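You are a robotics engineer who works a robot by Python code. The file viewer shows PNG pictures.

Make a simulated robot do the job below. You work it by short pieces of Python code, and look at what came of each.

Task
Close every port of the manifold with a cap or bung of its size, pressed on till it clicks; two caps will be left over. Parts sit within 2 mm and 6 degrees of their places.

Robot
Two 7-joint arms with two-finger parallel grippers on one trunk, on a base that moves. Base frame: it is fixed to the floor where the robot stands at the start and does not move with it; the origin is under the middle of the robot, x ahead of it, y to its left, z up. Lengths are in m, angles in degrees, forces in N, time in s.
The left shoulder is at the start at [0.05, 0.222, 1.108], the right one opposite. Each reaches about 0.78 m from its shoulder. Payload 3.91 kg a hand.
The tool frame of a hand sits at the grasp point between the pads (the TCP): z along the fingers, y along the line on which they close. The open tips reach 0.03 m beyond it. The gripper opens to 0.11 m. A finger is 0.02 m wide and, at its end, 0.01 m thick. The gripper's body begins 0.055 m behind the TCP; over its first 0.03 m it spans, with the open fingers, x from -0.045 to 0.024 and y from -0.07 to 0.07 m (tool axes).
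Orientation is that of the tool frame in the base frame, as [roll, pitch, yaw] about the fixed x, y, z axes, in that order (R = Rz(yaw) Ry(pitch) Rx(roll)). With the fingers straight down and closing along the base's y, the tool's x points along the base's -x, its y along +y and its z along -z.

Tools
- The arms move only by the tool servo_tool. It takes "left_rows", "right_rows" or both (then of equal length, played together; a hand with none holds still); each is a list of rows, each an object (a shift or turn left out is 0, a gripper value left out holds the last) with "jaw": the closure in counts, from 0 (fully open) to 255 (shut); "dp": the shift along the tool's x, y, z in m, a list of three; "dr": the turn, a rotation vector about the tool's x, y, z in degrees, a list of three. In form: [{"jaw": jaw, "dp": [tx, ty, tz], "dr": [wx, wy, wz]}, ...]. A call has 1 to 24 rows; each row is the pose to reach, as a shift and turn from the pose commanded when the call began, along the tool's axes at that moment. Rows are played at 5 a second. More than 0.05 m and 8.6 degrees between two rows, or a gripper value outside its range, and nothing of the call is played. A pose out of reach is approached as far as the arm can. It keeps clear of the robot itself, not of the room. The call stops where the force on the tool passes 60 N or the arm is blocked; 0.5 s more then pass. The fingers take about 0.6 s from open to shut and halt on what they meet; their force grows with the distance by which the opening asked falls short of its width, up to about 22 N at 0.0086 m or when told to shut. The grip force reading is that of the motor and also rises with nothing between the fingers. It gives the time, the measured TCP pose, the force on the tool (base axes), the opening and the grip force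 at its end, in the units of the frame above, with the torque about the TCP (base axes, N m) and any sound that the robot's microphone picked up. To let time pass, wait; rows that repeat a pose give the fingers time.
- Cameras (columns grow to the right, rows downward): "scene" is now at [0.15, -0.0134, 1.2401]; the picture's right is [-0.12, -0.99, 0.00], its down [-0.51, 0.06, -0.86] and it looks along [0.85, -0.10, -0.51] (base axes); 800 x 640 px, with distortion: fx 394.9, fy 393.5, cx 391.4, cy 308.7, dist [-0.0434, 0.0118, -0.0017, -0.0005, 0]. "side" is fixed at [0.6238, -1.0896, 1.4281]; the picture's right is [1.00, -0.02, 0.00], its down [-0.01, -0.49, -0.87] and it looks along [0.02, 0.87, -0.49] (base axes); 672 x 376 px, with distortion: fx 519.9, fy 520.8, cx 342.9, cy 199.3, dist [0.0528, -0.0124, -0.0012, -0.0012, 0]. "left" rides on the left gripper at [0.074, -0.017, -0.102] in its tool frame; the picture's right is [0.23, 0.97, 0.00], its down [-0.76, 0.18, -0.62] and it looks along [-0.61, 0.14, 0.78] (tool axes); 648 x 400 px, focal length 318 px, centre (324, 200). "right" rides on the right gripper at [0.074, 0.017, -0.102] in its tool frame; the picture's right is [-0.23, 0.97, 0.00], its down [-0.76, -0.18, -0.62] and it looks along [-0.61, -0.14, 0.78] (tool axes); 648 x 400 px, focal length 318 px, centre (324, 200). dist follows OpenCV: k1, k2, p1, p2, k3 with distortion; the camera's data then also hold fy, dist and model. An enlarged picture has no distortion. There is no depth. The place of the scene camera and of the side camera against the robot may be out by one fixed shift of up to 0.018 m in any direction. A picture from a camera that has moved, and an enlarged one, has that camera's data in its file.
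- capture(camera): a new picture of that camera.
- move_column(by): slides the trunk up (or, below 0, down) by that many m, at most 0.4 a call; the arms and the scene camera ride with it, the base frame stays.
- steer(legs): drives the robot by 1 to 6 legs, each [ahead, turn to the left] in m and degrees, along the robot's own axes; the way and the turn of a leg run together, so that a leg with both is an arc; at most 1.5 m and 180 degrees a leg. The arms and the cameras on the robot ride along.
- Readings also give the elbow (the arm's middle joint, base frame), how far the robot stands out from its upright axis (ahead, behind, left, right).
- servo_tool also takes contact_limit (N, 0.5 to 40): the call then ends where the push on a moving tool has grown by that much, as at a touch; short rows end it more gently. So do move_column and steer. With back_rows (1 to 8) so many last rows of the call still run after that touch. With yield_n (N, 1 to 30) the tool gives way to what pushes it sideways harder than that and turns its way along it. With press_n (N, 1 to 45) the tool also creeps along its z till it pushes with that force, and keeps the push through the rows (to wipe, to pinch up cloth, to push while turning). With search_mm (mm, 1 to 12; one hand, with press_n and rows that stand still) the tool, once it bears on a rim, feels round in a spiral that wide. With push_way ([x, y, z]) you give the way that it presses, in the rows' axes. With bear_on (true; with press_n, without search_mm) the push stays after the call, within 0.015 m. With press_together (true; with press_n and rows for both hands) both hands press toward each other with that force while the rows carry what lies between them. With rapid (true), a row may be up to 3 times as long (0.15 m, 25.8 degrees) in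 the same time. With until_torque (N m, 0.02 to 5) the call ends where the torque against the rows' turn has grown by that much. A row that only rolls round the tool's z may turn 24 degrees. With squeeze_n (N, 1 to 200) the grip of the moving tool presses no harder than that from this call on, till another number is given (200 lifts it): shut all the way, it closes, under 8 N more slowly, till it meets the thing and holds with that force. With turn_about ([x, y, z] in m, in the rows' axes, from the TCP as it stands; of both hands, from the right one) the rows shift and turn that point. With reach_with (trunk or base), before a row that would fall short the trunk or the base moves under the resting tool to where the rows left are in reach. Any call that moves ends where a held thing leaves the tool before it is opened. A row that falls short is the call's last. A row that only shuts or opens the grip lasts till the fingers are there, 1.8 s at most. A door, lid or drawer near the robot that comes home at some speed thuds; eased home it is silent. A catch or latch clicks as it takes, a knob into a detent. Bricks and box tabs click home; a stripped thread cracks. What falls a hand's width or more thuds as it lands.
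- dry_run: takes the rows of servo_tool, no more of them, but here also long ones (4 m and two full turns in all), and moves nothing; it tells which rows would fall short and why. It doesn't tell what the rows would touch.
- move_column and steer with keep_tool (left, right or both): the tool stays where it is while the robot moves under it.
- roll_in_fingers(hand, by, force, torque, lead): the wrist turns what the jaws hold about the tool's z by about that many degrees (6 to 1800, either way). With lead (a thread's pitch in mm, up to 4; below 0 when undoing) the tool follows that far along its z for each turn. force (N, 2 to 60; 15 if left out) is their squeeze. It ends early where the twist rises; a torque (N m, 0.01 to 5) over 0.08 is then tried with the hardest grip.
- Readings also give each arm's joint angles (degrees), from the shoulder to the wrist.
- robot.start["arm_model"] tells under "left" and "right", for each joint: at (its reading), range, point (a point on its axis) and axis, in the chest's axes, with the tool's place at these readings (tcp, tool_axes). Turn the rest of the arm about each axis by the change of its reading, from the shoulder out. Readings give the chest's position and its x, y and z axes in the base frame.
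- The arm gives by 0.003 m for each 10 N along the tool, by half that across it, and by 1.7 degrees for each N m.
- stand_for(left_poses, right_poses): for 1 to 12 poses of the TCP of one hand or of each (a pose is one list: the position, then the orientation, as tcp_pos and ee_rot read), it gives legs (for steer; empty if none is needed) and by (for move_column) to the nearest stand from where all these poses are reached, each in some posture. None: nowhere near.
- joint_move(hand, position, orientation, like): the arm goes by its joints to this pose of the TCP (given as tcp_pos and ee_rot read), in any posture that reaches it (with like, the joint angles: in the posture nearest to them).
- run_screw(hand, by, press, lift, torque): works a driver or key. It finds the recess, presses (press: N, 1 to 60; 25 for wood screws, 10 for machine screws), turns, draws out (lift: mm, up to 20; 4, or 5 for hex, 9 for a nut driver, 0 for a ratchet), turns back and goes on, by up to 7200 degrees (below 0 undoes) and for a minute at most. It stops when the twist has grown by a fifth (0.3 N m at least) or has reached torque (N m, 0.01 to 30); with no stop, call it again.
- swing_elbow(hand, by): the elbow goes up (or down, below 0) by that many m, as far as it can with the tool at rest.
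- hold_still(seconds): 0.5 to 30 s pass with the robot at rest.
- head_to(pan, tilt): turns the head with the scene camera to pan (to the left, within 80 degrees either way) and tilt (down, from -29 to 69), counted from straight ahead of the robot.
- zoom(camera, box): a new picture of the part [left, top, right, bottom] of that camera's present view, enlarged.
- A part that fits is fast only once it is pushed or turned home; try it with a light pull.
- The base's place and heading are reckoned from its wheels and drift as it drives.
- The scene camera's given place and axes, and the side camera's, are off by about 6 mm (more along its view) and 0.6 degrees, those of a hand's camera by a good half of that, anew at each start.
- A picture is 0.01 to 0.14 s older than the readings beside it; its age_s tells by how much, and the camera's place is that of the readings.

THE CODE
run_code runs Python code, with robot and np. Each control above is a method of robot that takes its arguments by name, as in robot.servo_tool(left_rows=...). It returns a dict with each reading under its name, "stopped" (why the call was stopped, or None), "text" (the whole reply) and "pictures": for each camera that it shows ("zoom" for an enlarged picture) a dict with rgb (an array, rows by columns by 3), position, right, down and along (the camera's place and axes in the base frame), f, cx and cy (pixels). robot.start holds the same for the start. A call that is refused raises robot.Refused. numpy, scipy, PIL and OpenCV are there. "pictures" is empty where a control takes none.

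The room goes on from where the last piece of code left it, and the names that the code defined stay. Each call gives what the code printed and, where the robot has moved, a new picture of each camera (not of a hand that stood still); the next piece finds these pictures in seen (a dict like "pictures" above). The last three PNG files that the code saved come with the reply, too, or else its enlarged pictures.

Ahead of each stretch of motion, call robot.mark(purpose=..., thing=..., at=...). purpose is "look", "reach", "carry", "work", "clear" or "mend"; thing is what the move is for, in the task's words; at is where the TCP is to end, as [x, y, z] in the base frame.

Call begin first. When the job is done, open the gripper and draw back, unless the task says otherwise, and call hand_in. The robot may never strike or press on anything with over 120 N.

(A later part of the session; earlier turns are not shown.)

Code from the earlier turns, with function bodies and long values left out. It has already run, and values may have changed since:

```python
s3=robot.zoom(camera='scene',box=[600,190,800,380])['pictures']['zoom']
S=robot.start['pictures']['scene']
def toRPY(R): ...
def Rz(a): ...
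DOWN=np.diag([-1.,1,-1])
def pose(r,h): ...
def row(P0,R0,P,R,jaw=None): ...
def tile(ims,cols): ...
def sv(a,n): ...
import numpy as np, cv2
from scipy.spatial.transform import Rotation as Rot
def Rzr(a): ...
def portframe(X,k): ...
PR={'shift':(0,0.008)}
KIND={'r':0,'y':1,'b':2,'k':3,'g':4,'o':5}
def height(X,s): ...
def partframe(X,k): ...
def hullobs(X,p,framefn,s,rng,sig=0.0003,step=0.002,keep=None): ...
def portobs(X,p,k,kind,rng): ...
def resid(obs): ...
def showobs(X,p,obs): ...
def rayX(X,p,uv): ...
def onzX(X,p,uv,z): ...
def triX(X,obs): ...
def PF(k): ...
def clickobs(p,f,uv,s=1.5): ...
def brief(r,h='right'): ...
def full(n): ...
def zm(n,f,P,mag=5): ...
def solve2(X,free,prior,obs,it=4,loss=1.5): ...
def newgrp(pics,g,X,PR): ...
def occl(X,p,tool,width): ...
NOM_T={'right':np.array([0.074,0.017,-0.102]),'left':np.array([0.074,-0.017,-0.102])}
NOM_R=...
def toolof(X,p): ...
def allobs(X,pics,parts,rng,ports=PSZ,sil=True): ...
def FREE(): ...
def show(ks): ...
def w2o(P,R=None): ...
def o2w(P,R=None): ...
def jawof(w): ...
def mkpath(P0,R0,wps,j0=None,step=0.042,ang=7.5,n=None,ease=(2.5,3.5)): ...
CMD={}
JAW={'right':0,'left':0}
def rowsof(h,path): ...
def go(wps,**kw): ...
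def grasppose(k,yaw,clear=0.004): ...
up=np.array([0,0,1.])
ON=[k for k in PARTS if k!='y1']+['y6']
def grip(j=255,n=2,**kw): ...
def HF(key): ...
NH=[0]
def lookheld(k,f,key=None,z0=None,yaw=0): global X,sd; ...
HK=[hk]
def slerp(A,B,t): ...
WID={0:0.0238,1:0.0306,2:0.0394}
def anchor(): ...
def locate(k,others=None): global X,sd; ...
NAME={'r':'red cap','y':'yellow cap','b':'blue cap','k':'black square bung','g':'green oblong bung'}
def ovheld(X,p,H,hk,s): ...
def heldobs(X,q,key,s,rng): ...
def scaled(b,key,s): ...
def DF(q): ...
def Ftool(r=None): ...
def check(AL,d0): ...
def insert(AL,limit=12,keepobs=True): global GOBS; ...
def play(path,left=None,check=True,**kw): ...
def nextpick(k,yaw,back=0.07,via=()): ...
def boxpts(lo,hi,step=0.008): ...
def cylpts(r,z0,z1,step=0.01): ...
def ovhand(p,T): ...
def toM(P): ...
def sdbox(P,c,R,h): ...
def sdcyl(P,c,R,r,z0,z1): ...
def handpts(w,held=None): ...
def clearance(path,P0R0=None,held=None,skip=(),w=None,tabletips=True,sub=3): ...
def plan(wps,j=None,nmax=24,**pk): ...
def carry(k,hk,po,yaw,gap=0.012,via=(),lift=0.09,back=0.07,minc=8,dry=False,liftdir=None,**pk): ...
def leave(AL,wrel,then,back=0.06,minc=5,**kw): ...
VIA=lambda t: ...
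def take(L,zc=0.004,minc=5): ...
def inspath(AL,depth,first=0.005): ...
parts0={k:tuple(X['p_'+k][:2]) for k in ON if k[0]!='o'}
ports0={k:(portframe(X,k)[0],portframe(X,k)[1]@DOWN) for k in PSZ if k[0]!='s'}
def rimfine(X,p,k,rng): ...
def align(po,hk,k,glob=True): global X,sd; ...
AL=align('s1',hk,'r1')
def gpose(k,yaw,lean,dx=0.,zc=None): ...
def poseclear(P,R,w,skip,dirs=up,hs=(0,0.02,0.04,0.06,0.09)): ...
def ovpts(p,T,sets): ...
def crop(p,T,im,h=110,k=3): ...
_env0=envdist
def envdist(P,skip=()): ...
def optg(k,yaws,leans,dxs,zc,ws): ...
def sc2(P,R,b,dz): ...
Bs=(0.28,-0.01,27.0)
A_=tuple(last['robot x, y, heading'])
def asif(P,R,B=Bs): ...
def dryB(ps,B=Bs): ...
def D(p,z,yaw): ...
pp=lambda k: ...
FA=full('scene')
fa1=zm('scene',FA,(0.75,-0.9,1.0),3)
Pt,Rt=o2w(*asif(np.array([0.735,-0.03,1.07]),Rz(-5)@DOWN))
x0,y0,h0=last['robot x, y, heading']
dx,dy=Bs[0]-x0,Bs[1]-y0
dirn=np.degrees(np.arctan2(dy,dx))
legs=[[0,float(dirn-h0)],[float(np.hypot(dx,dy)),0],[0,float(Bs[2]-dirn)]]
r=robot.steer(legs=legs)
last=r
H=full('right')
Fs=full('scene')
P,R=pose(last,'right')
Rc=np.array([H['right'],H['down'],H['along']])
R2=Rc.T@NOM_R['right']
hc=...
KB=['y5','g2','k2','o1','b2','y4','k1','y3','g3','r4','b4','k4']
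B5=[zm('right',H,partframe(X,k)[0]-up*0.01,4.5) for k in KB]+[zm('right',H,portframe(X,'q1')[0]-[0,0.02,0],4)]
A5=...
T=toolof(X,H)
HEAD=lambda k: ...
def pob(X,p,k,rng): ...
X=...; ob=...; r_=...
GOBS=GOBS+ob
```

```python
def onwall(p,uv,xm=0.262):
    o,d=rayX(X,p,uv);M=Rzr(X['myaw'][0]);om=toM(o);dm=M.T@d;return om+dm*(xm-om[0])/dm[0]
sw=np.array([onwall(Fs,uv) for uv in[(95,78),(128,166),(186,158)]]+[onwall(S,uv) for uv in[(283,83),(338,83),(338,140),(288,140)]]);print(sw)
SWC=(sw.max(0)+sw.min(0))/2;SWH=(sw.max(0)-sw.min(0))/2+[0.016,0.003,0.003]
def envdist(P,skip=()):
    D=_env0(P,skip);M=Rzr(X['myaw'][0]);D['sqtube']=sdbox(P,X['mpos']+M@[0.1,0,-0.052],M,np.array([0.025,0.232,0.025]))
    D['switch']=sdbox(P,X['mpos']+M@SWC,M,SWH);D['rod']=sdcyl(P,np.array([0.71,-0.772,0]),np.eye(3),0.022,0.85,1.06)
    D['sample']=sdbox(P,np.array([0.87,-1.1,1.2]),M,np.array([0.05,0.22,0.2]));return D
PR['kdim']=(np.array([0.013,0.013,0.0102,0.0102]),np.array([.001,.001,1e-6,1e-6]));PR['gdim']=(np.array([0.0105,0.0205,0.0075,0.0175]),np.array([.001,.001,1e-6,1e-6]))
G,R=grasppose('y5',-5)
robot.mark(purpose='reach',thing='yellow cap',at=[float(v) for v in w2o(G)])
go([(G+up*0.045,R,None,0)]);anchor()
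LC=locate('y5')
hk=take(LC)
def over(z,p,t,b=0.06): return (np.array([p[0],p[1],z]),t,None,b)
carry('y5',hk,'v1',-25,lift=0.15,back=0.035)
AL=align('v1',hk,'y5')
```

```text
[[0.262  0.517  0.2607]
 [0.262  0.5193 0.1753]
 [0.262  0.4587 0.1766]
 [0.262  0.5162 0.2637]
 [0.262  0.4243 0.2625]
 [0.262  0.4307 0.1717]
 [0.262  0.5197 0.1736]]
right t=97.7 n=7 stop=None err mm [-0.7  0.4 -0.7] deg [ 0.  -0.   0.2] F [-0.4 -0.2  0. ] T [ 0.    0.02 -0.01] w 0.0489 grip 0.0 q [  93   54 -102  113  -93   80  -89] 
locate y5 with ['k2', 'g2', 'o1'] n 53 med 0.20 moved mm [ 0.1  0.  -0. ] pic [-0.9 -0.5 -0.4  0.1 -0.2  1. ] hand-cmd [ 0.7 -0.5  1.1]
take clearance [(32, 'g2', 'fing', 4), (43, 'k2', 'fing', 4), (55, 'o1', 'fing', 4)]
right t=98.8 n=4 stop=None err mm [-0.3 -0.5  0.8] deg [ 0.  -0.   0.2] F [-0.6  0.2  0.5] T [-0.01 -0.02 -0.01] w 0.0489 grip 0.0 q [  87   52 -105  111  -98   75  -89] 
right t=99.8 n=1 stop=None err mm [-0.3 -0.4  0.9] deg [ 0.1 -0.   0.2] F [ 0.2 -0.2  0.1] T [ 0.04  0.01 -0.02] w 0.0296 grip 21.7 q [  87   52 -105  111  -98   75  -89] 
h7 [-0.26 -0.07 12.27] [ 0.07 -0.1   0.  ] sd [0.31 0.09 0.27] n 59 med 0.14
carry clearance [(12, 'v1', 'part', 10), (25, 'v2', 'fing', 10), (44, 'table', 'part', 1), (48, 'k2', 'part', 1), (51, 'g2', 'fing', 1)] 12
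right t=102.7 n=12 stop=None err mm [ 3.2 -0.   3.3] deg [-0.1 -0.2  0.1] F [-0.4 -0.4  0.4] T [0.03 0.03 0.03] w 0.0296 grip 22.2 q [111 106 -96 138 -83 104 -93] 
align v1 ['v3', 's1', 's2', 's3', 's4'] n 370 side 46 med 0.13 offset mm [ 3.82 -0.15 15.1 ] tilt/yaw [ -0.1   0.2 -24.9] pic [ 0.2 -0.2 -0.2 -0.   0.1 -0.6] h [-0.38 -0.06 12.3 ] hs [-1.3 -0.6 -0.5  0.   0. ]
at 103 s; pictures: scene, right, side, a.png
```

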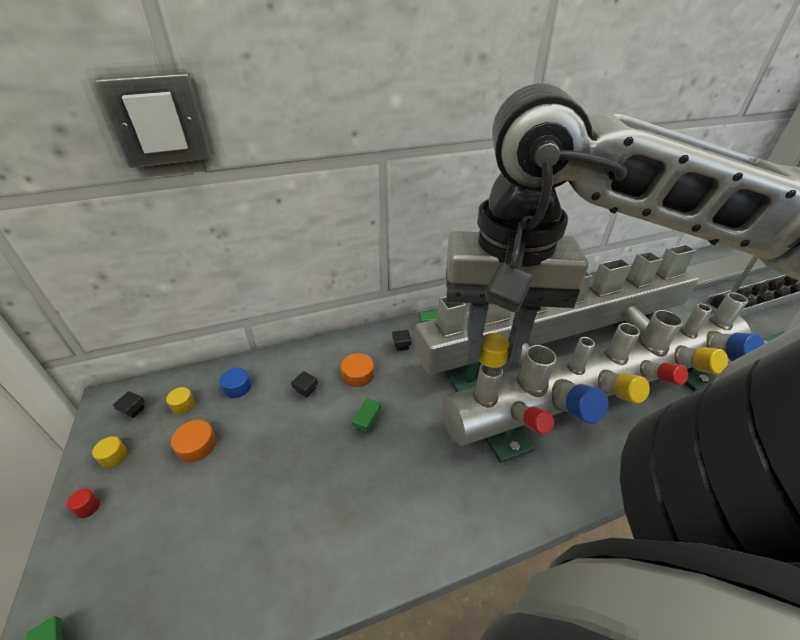

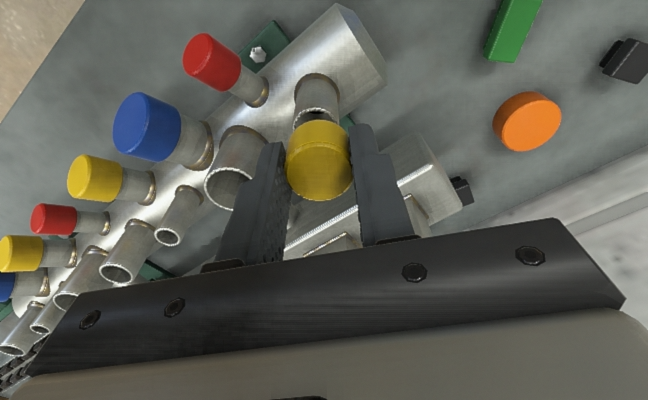

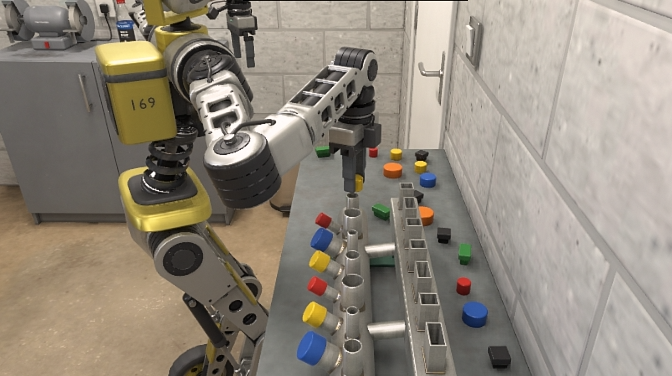

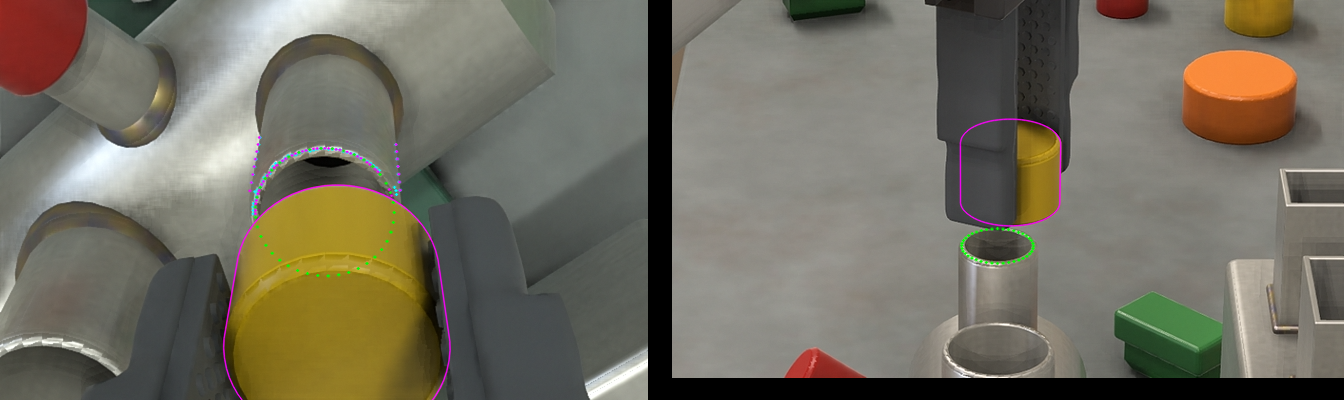

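```python
def closein(AL,gap=0.005):
    c,Rp=portframe(X,AL['po']);Rp=w2o(c,Rp)[1];P,R=CMD['right'];Pt=P-Rp@AL['o']+Rp[:,2]*gap
    play([((P+Pt)/2,R,None),(Pt,R,None)]);return align(AL['po'],AL['hk'],AL['k'])
def inspath(AL,depth,first=0.005):
    c,Rp=portframe(X,AL['po']);Rp=w2o(c,Rp)[1];o=AL['o'];P,R=CMD['right'];AL['P0']=P-Rp@o;AL['n']=Rp[:,2];AL['R']=R
    ds=([max(first,o[2]*0.6)] if o[2]>0.007 else [])+[0.003]+list(np.linspace(-0.001,-depth,int(np.ceil(depth/0.005))+1))
    return [(AL['P0']+AL['n']*d,R,None) for d in ds]
AL=closein(AL)
if np.linalg.norm(AL['o'][:2])<0.002: insert(AL)
```

```text
right t=103.5 n=2 stop=None err mm [-0.6 -0.9 -0.6] deg [-0.  -0.1  0.2] F [0.  0.9 0.1] T [0.   0.   0.01] w 0.0296 grip 22.0 q [110 107 -97 140 -85 102 -94] 
align v1 ['v3', 's1', 's2', 's3', 's4'] n 305 side 46 med 0.11 offset mm [-0.95 -1.03  3.33] tilt/yaw [  0.   -0.1 -24.8] pic [-0.1  0.1 -0.6 -0.3  0.2  0.5] h [-0.52 -0.11 12.47] hs [-1.3 -0.6 -0.5  0.   0. ]
right t=105.7 n=8 stop=contact(row 8) err mm [-0.4 -0.4  5.1] deg [-0.1 -0.  -0. ] F [-0.  -0.3  2.4] T [-0.02 -0.07  0.03] w 0.0296 grip 21.8 q [ 106  108 -100  140  -89   97  -94] snap
depth [20.9  0.2 -0.5] heard snap
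right t=106.1 n=2 stop=None err mm [-0.4 -0.5 -2. ] deg [-0.  -0.1  0.1] F [-2.1  0.4  7.6] T [-0.03 -0.05  0.01] w 0.0296 grip 21.8 q [ 106  108 -100  140  -89   97  -94] 
pull 7.6 [21.   0.2 -0.6]
at 106 s; pictures: scene, right, side, a.png
```

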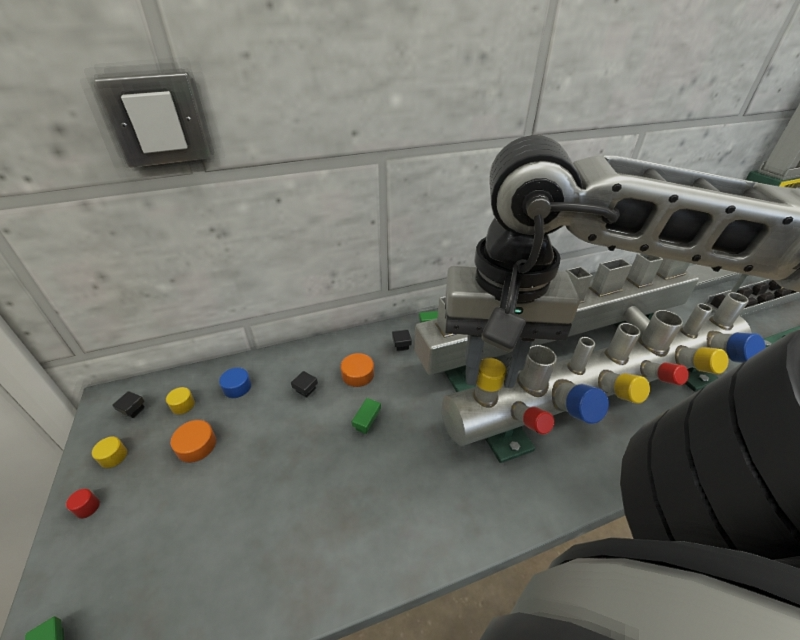

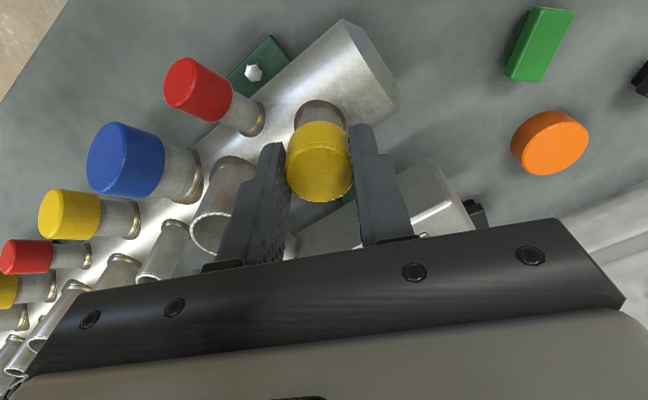

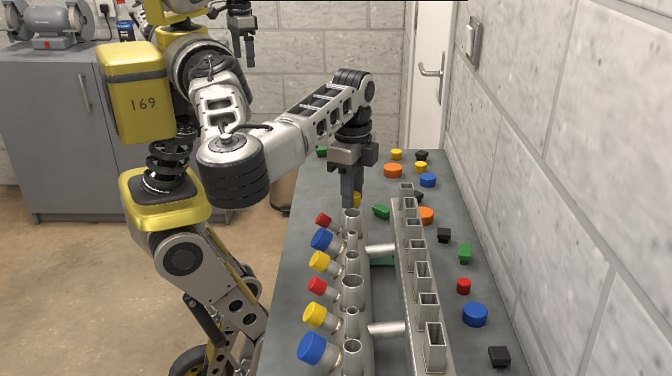

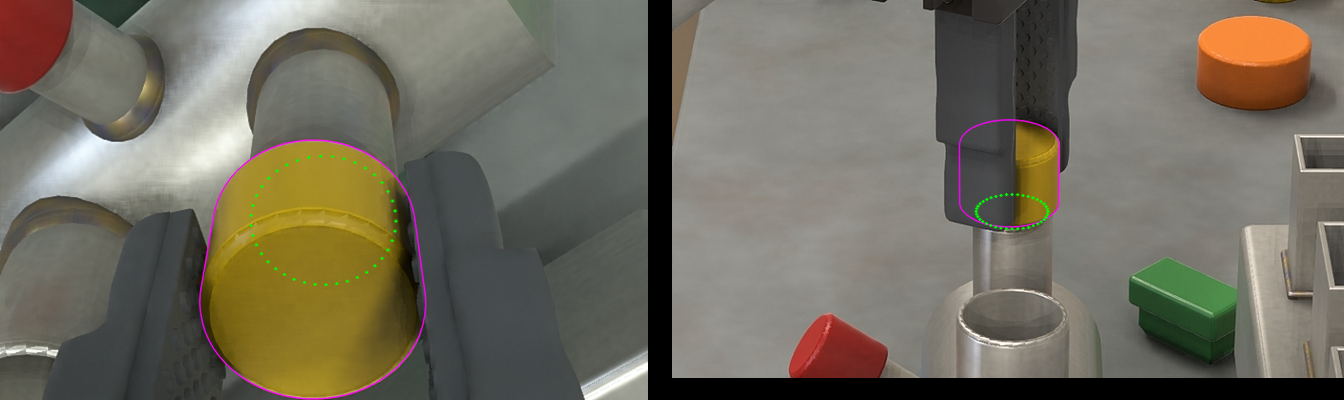

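```python
optg('r4',range(-45,-20,5),[0],(0,0.002),0.006,0.036)
optg('b4',range(-45,-15,5),[0],(0,0.002),0.006,0.052)
def next2(k,yaw,lean=0,dx=0,zc=None,w=None,back=0.06,via=(),ztravel=1.06,away=0.0,wrel=None,h=0.045):
    global GP
    G,R=gpose(k,yaw,lean,dx,zc);s=KIND[k[0]];w=w or WID[s]+0.018;GP=dict(k=k,yaw=yaw,lean=lean,dx=dx,zc=zc,w=w);aw=-Rzr(X['myaw'][0])[:,0]*away
    robot.mark(purpose='reach',thing=NAME[k[0]],at=[float(v) for v in w2o(G)])
    top=G+aw;top[2]=ztravel
    return leave(AL,wrel or AL.get('w',WID[AL['s']])+0.014,list(via)+[(top,R,jawof(w),min(0.05,ztravel-G[2]-h)),(G+up*h+aw,R,None,0)],back=back,step=0.036)
def take2(L,minc=4,limit=None,wexp=None):
    global HW
    k=L['k'];s=KIND[k[0]];T=L['T'];Pc,Rc=CMD['right'];key='p_'+k
    if L['moved']>0.002 or L['med']>0.8 or L['n']<20: raise RuntimeError('part not where expected')
    G,R=gpose(k,GP['yaw'],GP['lean'],GP['dx'],GP['zc']);G=G+(L['c']-partframe(X,k)[0]);Gc=Pc+w2o(G)-w2o(T[0])
    Rt=w2o(G,R)[1]@w2o(*T)[1].T@Rc
    mid=Gc+up*(Pc[2]-Gc[2])*0.6
    path=mkpath(Pc,Rc,[(mid,Rt,None,0.005),(Gc,Rt,None,0)],JAW['right'],step=0.022,ease=(1.5,2))
    off=T[0]-o2w(Pc);cl=clearance([(P+off,R_,j) for P,R_,j in path],(Pc+off,Rc),skip=(k,));cl=[c for c in cl if c[1]!='table'];print('take clearance',cl[:3])
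    if cl[0][0]<minc: raise RuntimeError('too close')
    r=play(path,**({'contact_limit':limit} if limit else {}))
    if r['stopped']: raise RuntimeError('touched')
    r=grip(n=1);w=r['right_gripper_width'];wexp=wexp or WID[s]
    if abs(w-wexp)>0.003: raise RuntimeError('width %.4f'%w)
    HW=w;c,Rk=L['c'],L['Rk'];hp=R.T@(c-G);hp[1]=0;Rh=R.T@Rk@DOWN
    if s<3: Rh=R.T@Rz(GP['yaw'])@DOWN
    else:
        a=np.degrees(np.arctan2(Rk[1,0],Rk[0,0]))-GP['yaw'];a=0 if s==3 else 90*(round(a/90)%2);Rh=R.T@Rz(GP['yaw']+a)@DOWN
    NH[0]+=1;key='h%d'%NH[0];X[key]=np.r_[hp,Rot.from_matrix(Rh).as_rotvec()];PR[key]=(X[key].copy(),np.array([0.003,0.00015,0.001,0.005,0.015,1e-4 if s<3 else 0.01]))
    H=full('right');hk,hb,hq,hz=lookheld(k,H,key);ON.remove(k);sv(showobs(X,hq,[hb]),'b.png')
    return hk
next2('r4',-35,0,0.001,0.006,w=0.038,back=0.075,ztravel=1.075,away=0.003)
LC=locate('r4')
```

```text
r4 (-40, 0, 0, [(11.5, 'wall', 'rail'), (12.8, 'q2', 'cam')])
    r4 (-40, 0, 0.002, [(11.3, 'q2', 'cam'), (13.0, 'wall', 'rail')])
    r4 (-45, 0, 0.002, [(10.3, 'wall', 'rail'), (10.6, 'sqtube', 'rail')])
    r4 (-45, 0, 0, [(8.9, 'wall', 'rail'), (12.1, 'sqtube', 'rail')])
    r4 (-35, 0, 0, [(7.6, 'q2', 'cam'), (14.5, 'wall', 'rail')])
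    r4 (-35, 0, 0.002, [(6.3, 'q2', 'cam'), (16.0, 'sqtube', 'rail')])
    b4 (-35, 0, 0, [(9.1, 'q3', 'cam'), (10.1, 'wall', 'rail')])
    b4 (-40, 0, 0.002, [(8.7, 'wall', 'rail'), (13.1, 'q3', 'cam')])
    b4 (-35, 0, 0.002, [(7.7, 'q3', 'cam'), (11.8, 'wall', 'rail')])
    b4 (-40, 0, 0, [(7.1, 'wall', 'rail'), (14.6, 'q3', 'cam')])
    b4 (-45, 0, 0.002, [(6.0, 'wall', 'rail'), (15.0, 'sqtube', 'rail')])
    b4 (-25, 0, 0, [(5.0, 'q3', 'cam'), (15.0, 'wall', 'box')])
leave clearance [(6, 'v1', 'fing', 1), (15, 'v2', 'fing', 1), (18, 'wall', 'rail', 15), (23, 's1', 'fing', 1), (30, 'r4', 'fing', 16)] 16
right t=110.8 n=16 stop=None err mm [-2.1 -2.4  1.2] deg [0.1 0.  0.1] F [-0.8  0.2 -0. ] T [ 0.01 -0.01 -0.01] w 0.0383 grip 0.0 q [  88   92  -96   84  -89   82 -126] 
locate r4 with [] n 43 med 0.23 moved mm [ 0.1 -0.2 -0. ] pic [-0.6  1.   0.5  0.3  0.3  0.1] hand-cmd [-0.  -1.2  0.8]
at 111 s; pictures: scene, right, side, a.png
```

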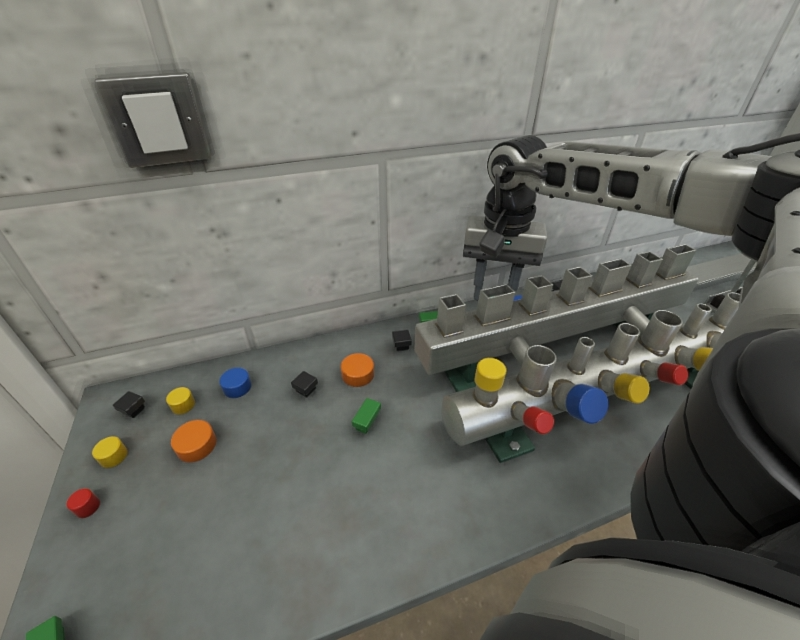

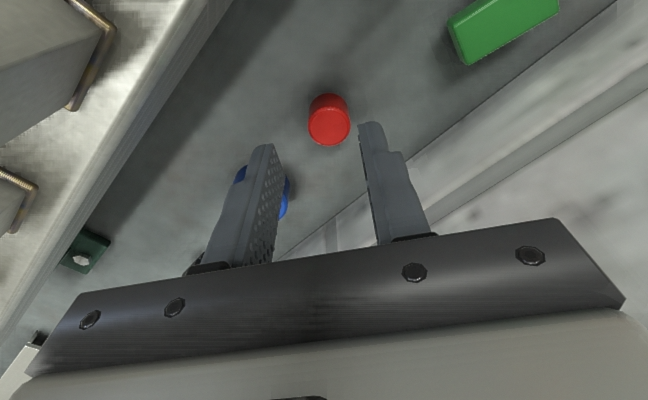

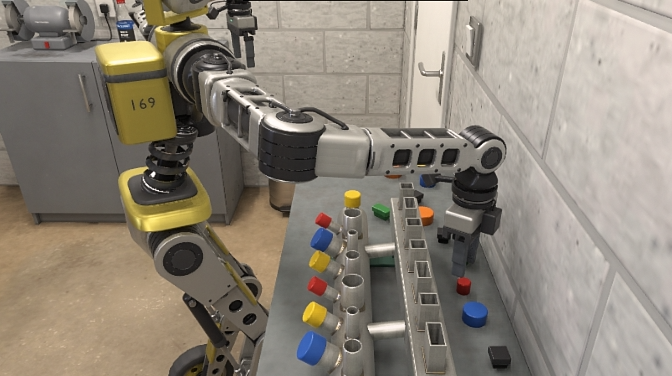

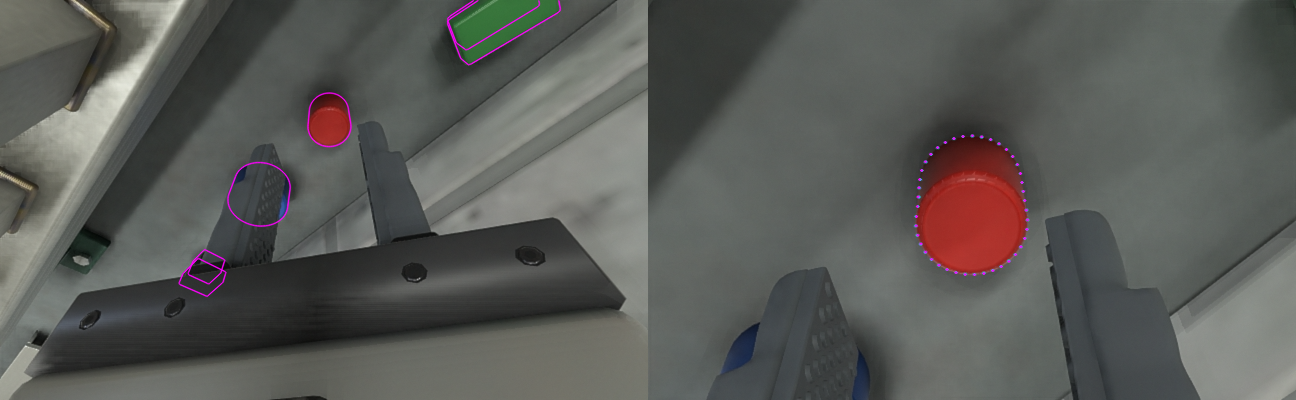

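```python
GP.update(yaw=-39,dx=0.0005)
hk=take2(LC,limit=6)
def carry2(k,hk,po,yaw,ztravel,gap=0.011,via=(),blend=0.045,minc=6,away=0.0,dry=False,**pk):
    s=KIND[k[0]];c,Rq=portframe(X,po);hp,hR=HF(hk)(X);Rp=Rq@Rz(yaw)@hR.T;bot=hp-hR[:,2]*height(X,s);Pp=c+up*gap-Rp@bot
    P,R=o2w(*CMD['right']);aw=-Rzr(X['myaw'][0])[:,0]*away
    via=[(a,slerp(R,Rp,b) if np.isscalar(b) else b,c_,d) for a,b,c_,d in via]
    z2=max(Pp[2]+0.035,ztravel if ztravel<Pp[2]+0.06 else Pp[2]+0.06)
    path=plan([(np.r_[P[:2],ztravel]+aw,R,None,blend)]+via+[(np.r_[Pp[:2],z2],Rp,None,0.03),(Pp,Rp,None,0)],**{'step':0.038,**pk})
    cl=clearance(path,None,(hk,s),w=HW);cl=[c_ for c_ in cl if not(c_[1]=='table' and c_[3]<=2)];print('carry clearance',cl,len(path))
    if dry: print(robot.dry_run(right_rows=rowsof('right',path))['text']);return path
    if cl[0][0]<minc: raise RuntimeError('too close')
    robot.mark(purpose='carry',thing=NAME[k[0]],at=[float(v) for v in w2o(Pp-up*(gap+(0.019 if s<3 else 0.013)))])
    r=play(path);anchor()
    if abs(r['right_gripper_width']-HW)>0.003: raise RuntimeError('lost')
carry2('r4',hk,'v6',-55,1.075,away=0.003)
AL=align('v6',hk,'r4')
```

```text
take clearance [(12, 'q2', 'cam', 4), (12, 'wall', 'rail', 4), (15, 'sqtube', 'rail', 3)]
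right t=113.2 n=4 stop=None err mm [-1.4  1.9 -0.9] deg [ 0.1 -0.1 -0.1] F [-0.2 -0.5 -0.1] T [ 0.05  0.03 -0.01] w 0.0383 grip 0.0 q [  83   89 -100   81  -88   73 -122] 
right t=113.7 n=1 stop=None err mm [-0.9  1.5 -0.5] deg [ 0.1 -0.1 -0.1] F [ 0.6  0.3 -0.1] T [-0.02 -0.02  0.01] w 0.0227 grip 22.2 q [  83   89 -100   81  -88   73 -122] 
h8 [-0.67  0.02 13.36] [-0.03  0.25 -0.  ] sd [0.39 0.1  0.42] n 42 med 0.09
carry clearance [(11, 'v6', 'part', 16), (12, 'q2', 'cam', 1), (12, 'wall', 'rail', 1), (15, 'sqtube', 'rail', 1)] 16
right t=117.4 n=16 stop=None err mm [-0.7  2.1  1.1] deg [-0.   0.1 -0.2] F [-0.3  0.3 -0.3] T [ 0.01 -0.04  0.03] w 0.0227 grip 22.1 q [  79  132  -80   92  -83   91 -135] 
align v6 ['q5', 's5', 's6'] n 206 side 48 med 0.17 offset mm [ 0.37  1.47 12.57] tilt/yaw [  0.5  -0.5 -55.2] pic [-0.1  0.1  0.9 -0.3  0.5  1.1] h [-1.27 -0.02 14.13] hs [-1.1 -0.5 -0.5  0.   0. ]
at 117 s; pictures: scene, right, side, b.png, a.png
```

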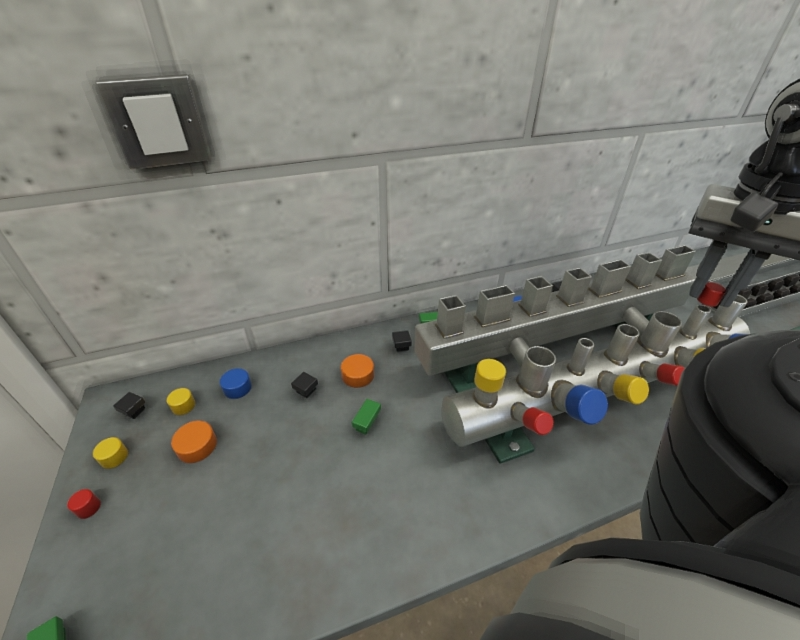

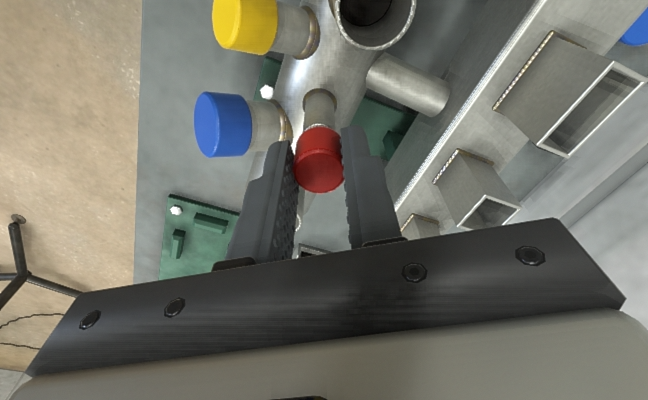

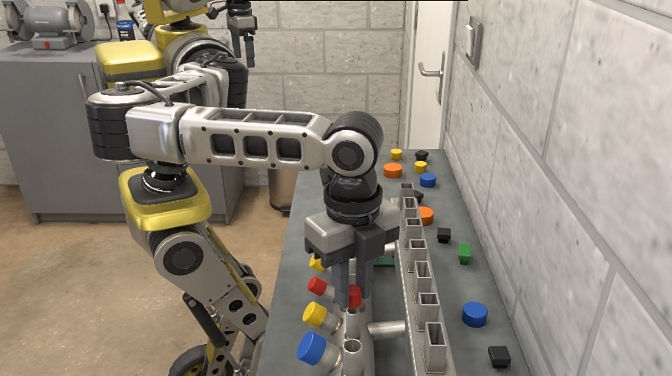

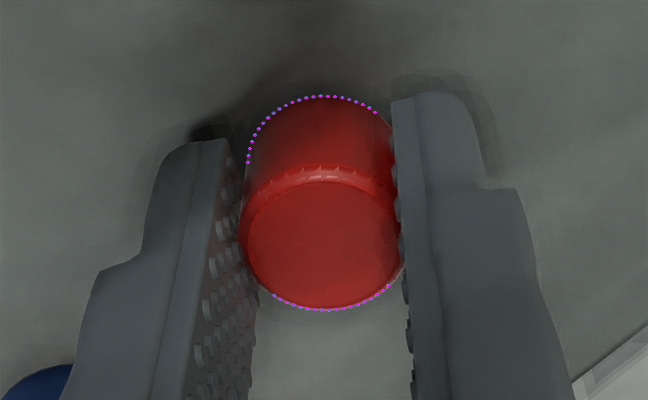

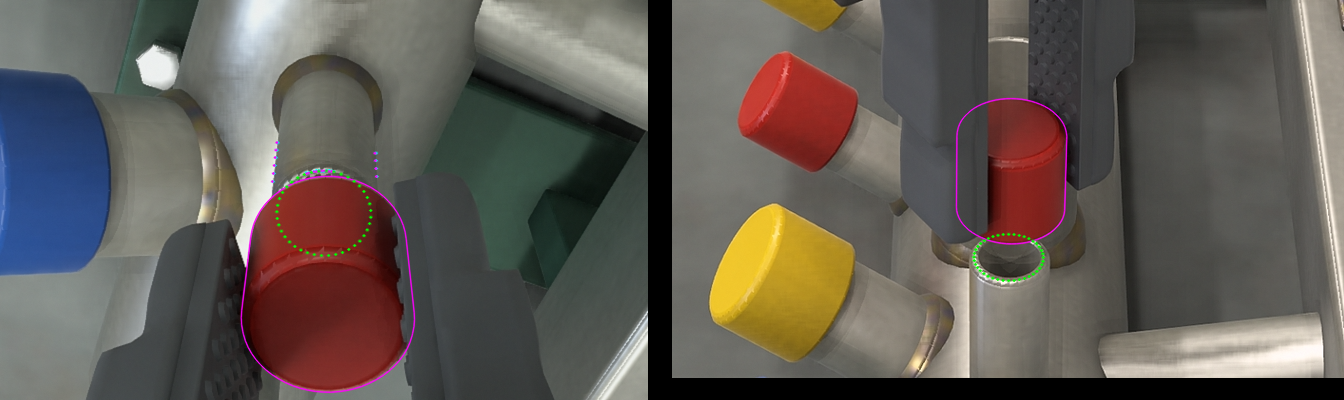

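```python
insert(AL)
next2('b4',-36,0,0.0005,0.006,w=0.054,back=0.075,ztravel=1.07,away=0.003)
LC=locate('b4')
```

```text
right t=119.9 n=9 stop=contact(row 9) err mm [-0.4  0.9  8.5] deg [ 0.   0.  -0.1] F [ 1.1  1.9 -0.2] T [ 0.06  0.12 -0.01] w 0.0227 grip 22.2 q [  80  132  -86   92  -84   86 -136] snap
depth [17.5  1.   0.1] heard snap
right t=120.3 n=2 stop=None err mm [-0.3  0.9 -2.2] deg [ 0.1  0.2 -0. ] F [0.6 1.1 4.3] T [ 0.04 -0.01 -0.02] w 0.0227 grip 21.9 q [  80  132  -86   92  -84   86 -136] 
pull 4.3 [17.5  1.   0.3]
leave clearance [(6, 'v6', 'fing', 1), (13, 'wall', 'rail', 12), (20, 's6', 'fing', 1), (25, 'v5', 'fing', 1), (30, 'b4', 'fing', 16)] 16
right t=124.5 n=16 stop=None err mm [-0.9  0.6 -0.2] deg [-0.1  0.4 -0.2] F [-0.5 -1.7 -0.2] T [-0.01 -0.   -0.01] w 0.0541 grip 0.0 q [  52   93  -62   72  -84   80 -138] 
locate b4 with [] n 66 med 0.15 moved mm [ 0.1  0.1 -0. ] pic [-0.4 -0.4  0.3 -0.2  0.2 -0.1] hand-cmd [ 0.2 -0.8  0.7]
at 125 s; pictures: scene, right, side, a.png
```

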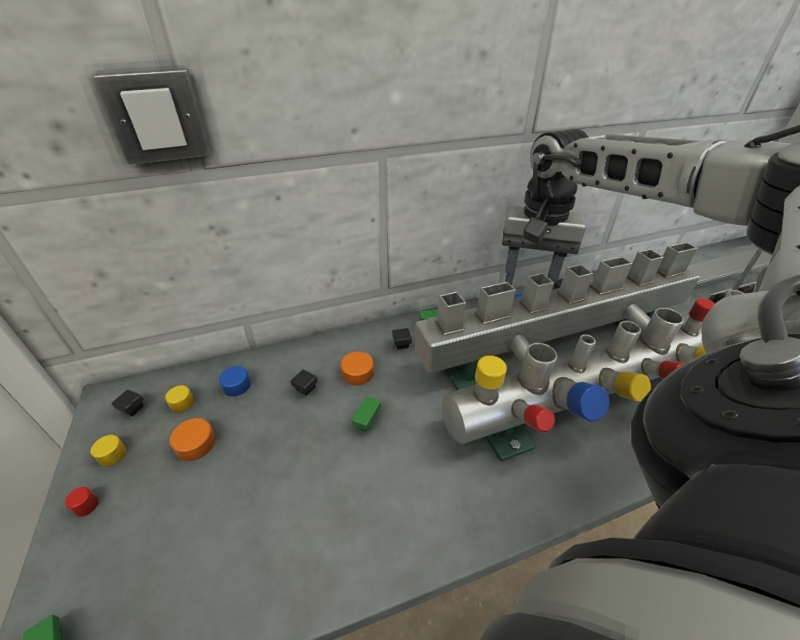

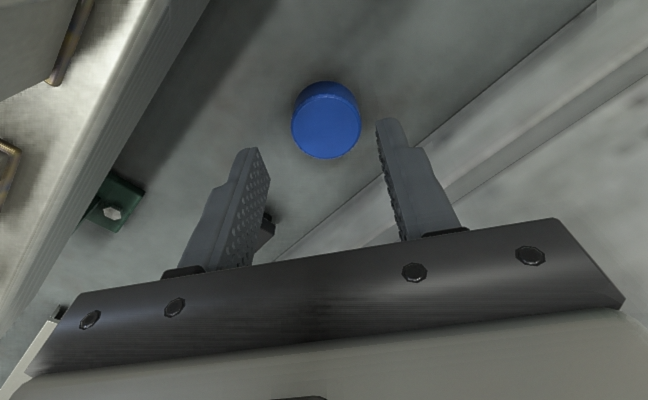

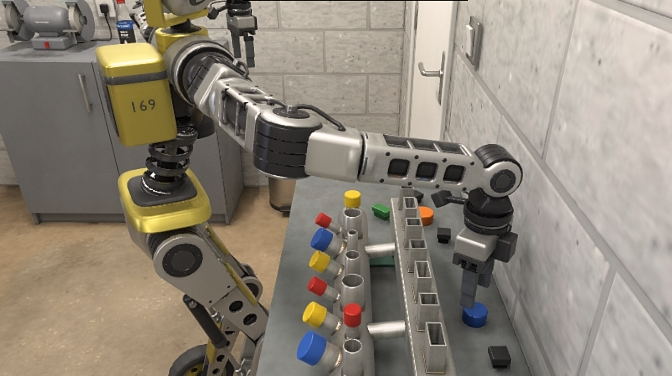

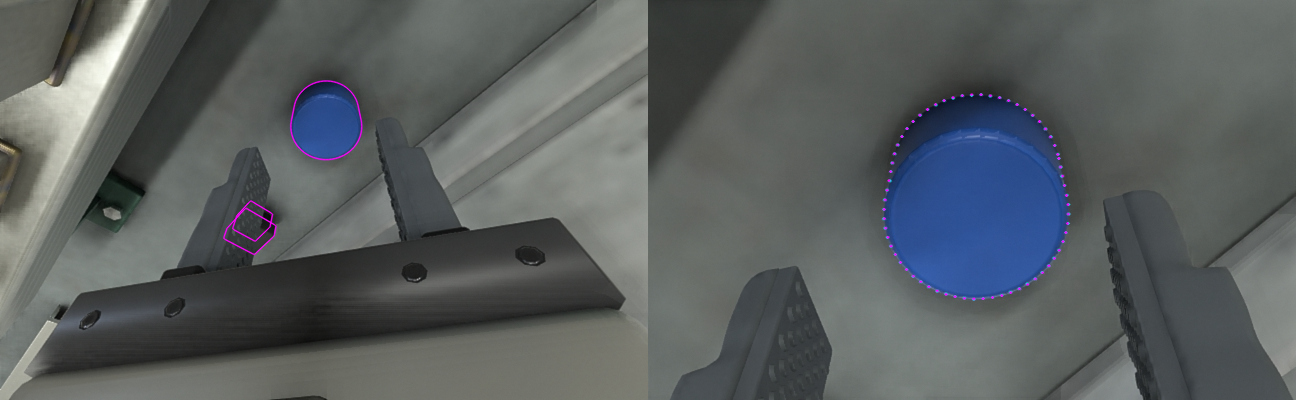

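```python
def armclear(dz=0.0):
    E=o2w(np.array(last['right_elbow']));P,R=o2w(*pose(last,'right'));W=P-R[:,2]*0.19+up*dz;E=E+up*dz/2
    ch=np.array(last['chest position']);Sh=o2w(ch+np.array(last['chest axes']).T@[0.05,-0.222,0])
    pts=np.vstack([E+(W-E)*t for t in np.linspace(0,1,15)]+[Sh+(E-Sh)*t for t in np.linspace(0.3,1,8)]);rad=np.r_[np.linspace(0.058,0.038,15),np.full(8,0.058)]
    return np.round(E,3),sorted([(round(float((d-rad).min())*1000),e) for e,d in envdist(pts).items()])[:3]
print(armclear(),armclear(-0.045),last['right_joint angles'],last['chest position'])
```

```text
(array([ 0.562, -0.448,  1.165]), [(28, 'wall'), (95, 'q4'), (100, 'q5')]) (array([ 0.562, -0.448,  1.143]), [(28, 'wall'), (56, 'q4'), (63, 'q5')]) [51.5, 93.4, -62.5, 72.2, -84.5, 80.4, -138.5] [0.2831, -0.0073, 1.1595]
at 125 s; pictures: none, as the robot has not moved
```

```python
hk=take2(LC,limit=6)
carry2('b4',hk,'v5',-45,1.072,away=0.003)
AL=align('v5',hk,'b4')
```

```text
take clearance [(9, 'q3', 'cam', 4), (10, 'wall', 'rail', 4), (21, 'sqtube', 'rail', 3)]
right t=126.9 n=4 stop=None err mm [ 0.8  1.7 -0.3] deg [-0.2  0.2  0.2] F [ 0.6 -0.3 -0.2] T [-0.   -0.02 -0.02] w 0.0541 grip 0.0 q [  48   90  -66   69  -83   73 -140] 
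right t=127.7 n=1 stop=None err mm [ 0.7  1.7 -0.4] deg [-0.1  0.3  0.1] F [0.3 0.4 0.5] T [ 0.03 -0.01  0.03] w 0.0380 grip 22.0 q [  48   90  -66   69  -83   73 -140] 
h9 [-0.69 -0.08 12.11] [ 0.05 -0.16  0.  ] sd [0.21 0.08 0.16] n 83 med 0.2
carry clearance [(10, 'q3', 'cam', 1), (10, 'wall', 'rail', 1), (11, 'v5', 'part', 14), (21, 'sqtube', 'rail', 1)] 14
right t=130.9 n=14 stop=None err mm [-0.   1.  -2.6] deg [-0.  -0.2 -0.1] F [-0.2  0.5 -0.1] T [-0.02 -0.02 -0.02] w 0.0380 grip 21.6 q [  77  134  -79  106  -81   90 -134] 
align v5 ['v4', 'q4', 's5', 's6'] n 290 side 70 med 0.14 offset mm [1.57 0.85 9.66] tilt/yaw [ -0.6   0.3 -45.1] pic [ 0.3  0.1 -0.   0.  -0.3  0.3] h [-0.77 -0.08 12.36] hs [-1.1 -0.5 -0.5  0.   0. ]
at 131 s; pictures: scene, right, side, b.png, a.png
```

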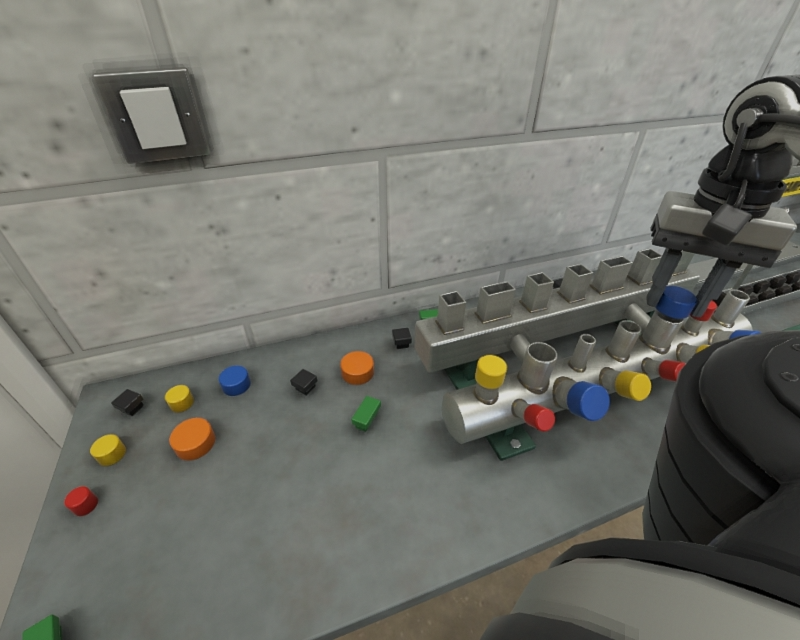

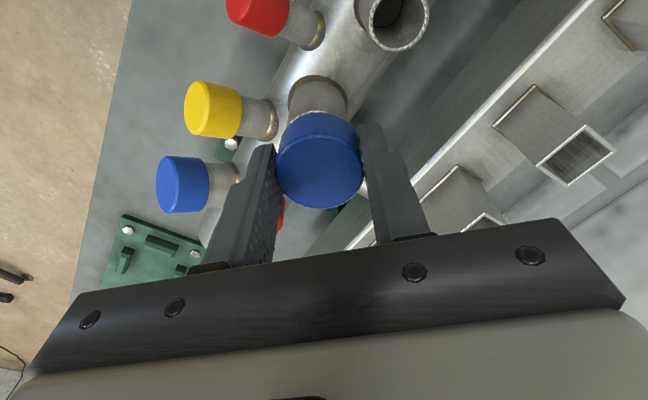

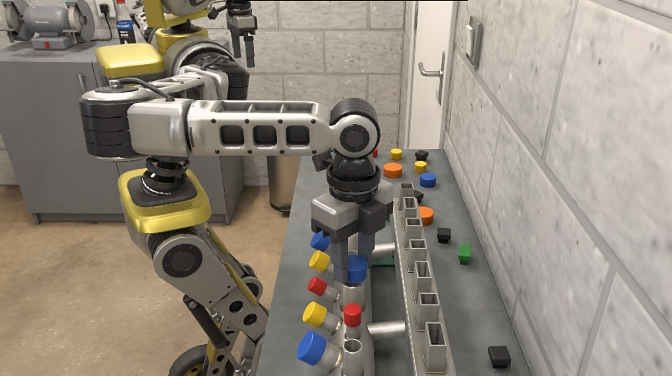

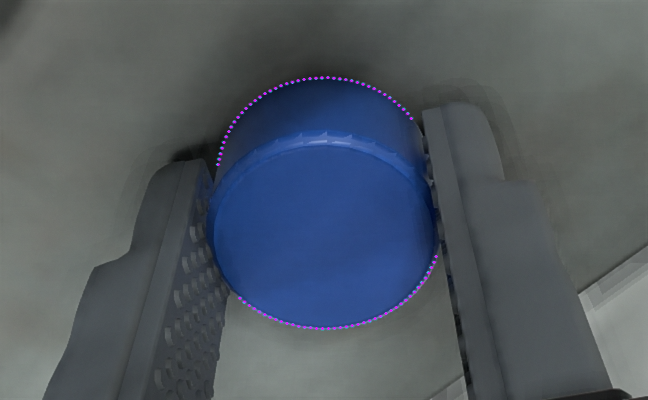

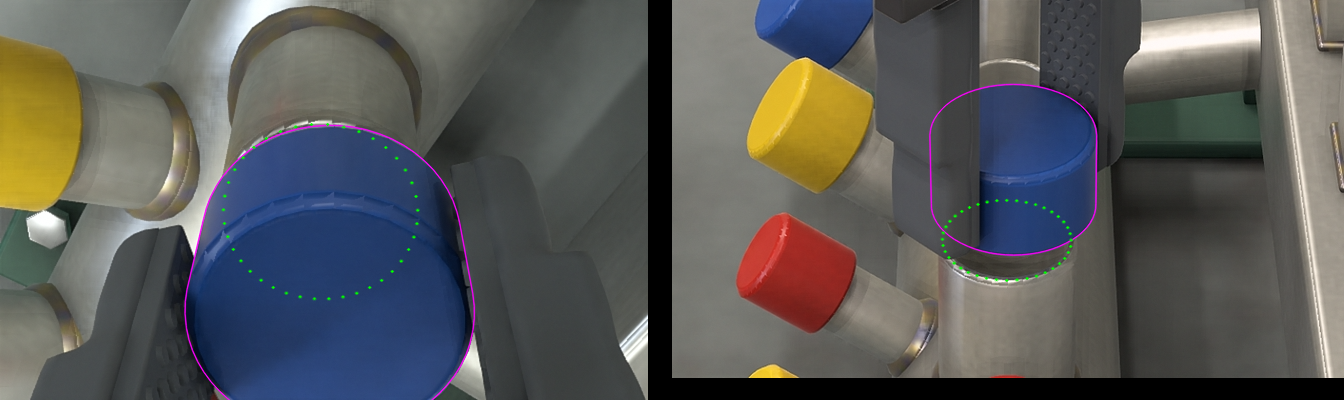

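```python
insert(AL)
yk=lambda k:float(np.degrees(X['p_'+k][2]))
next2('k3',yk('k3'),0,0,0.0155,w=0.042,back=0.075,ztravel=1.07,via=[over(1.07,(0.78,-0.3),0.7,0.06)])
LC=locate('k3');print(armclear())
```

```text
right t=133.4 n=9 stop=contact(row 9) err mm [1.2 0.4 7.1] deg [ 0.4  0.  -0. ] F [ 5.4  3.3 -0.5] T [ 0.19 -0.01  0.07] w 0.0380 grip 21.8 q [  78  133  -84  106  -82   84 -134] snap
depth [18.9 -0.7  1. ] heard snap
right t=133.8 n=2 stop=None err mm [ 1.3  0.4 -2.2] deg [ 0.3  0.1 -0. ] F [5.  2.4 3.6] T [ 0.08 -0.02  0.03] w 0.0380 grip 21.9 q [  77  133  -84  106  -82   85 -134] 
pull 3.6 [18.9 -0.7  1.1]
leave clearance [(6, 'v5', 'fing', 1), (16, 's5', 'fing', 1), (22, 'v4', 'fing', 1), (25, 'v6', 'fing', 1), (31, 'wall', 'box', 18)] 19
right t=138.6 n=19 stop=None err mm [ 0.7 -0.1 -0.2] deg [ 0.   0.1 -0. ] F [-0.5  0.1  0.7] T [ 0.01 -0.    0.03] w 0.0419 grip 0.0 q [  56   75  -55   96  -98   93 -124] 
locate k3 with [] n 43 med 0.39 moved mm [-0.  -0.1  7.5] pic [ 0.   0.3  0.4  0.2 -0.1  0. ] hand-cmd [ 0.1 -0.5  0.4]
(array([ 0.626, -0.401,  1.115]), [(39, 'wall'), (80, 'q2'), (83, 'q3')])
at 139 s; pictures: scene, right, side, a.png
```

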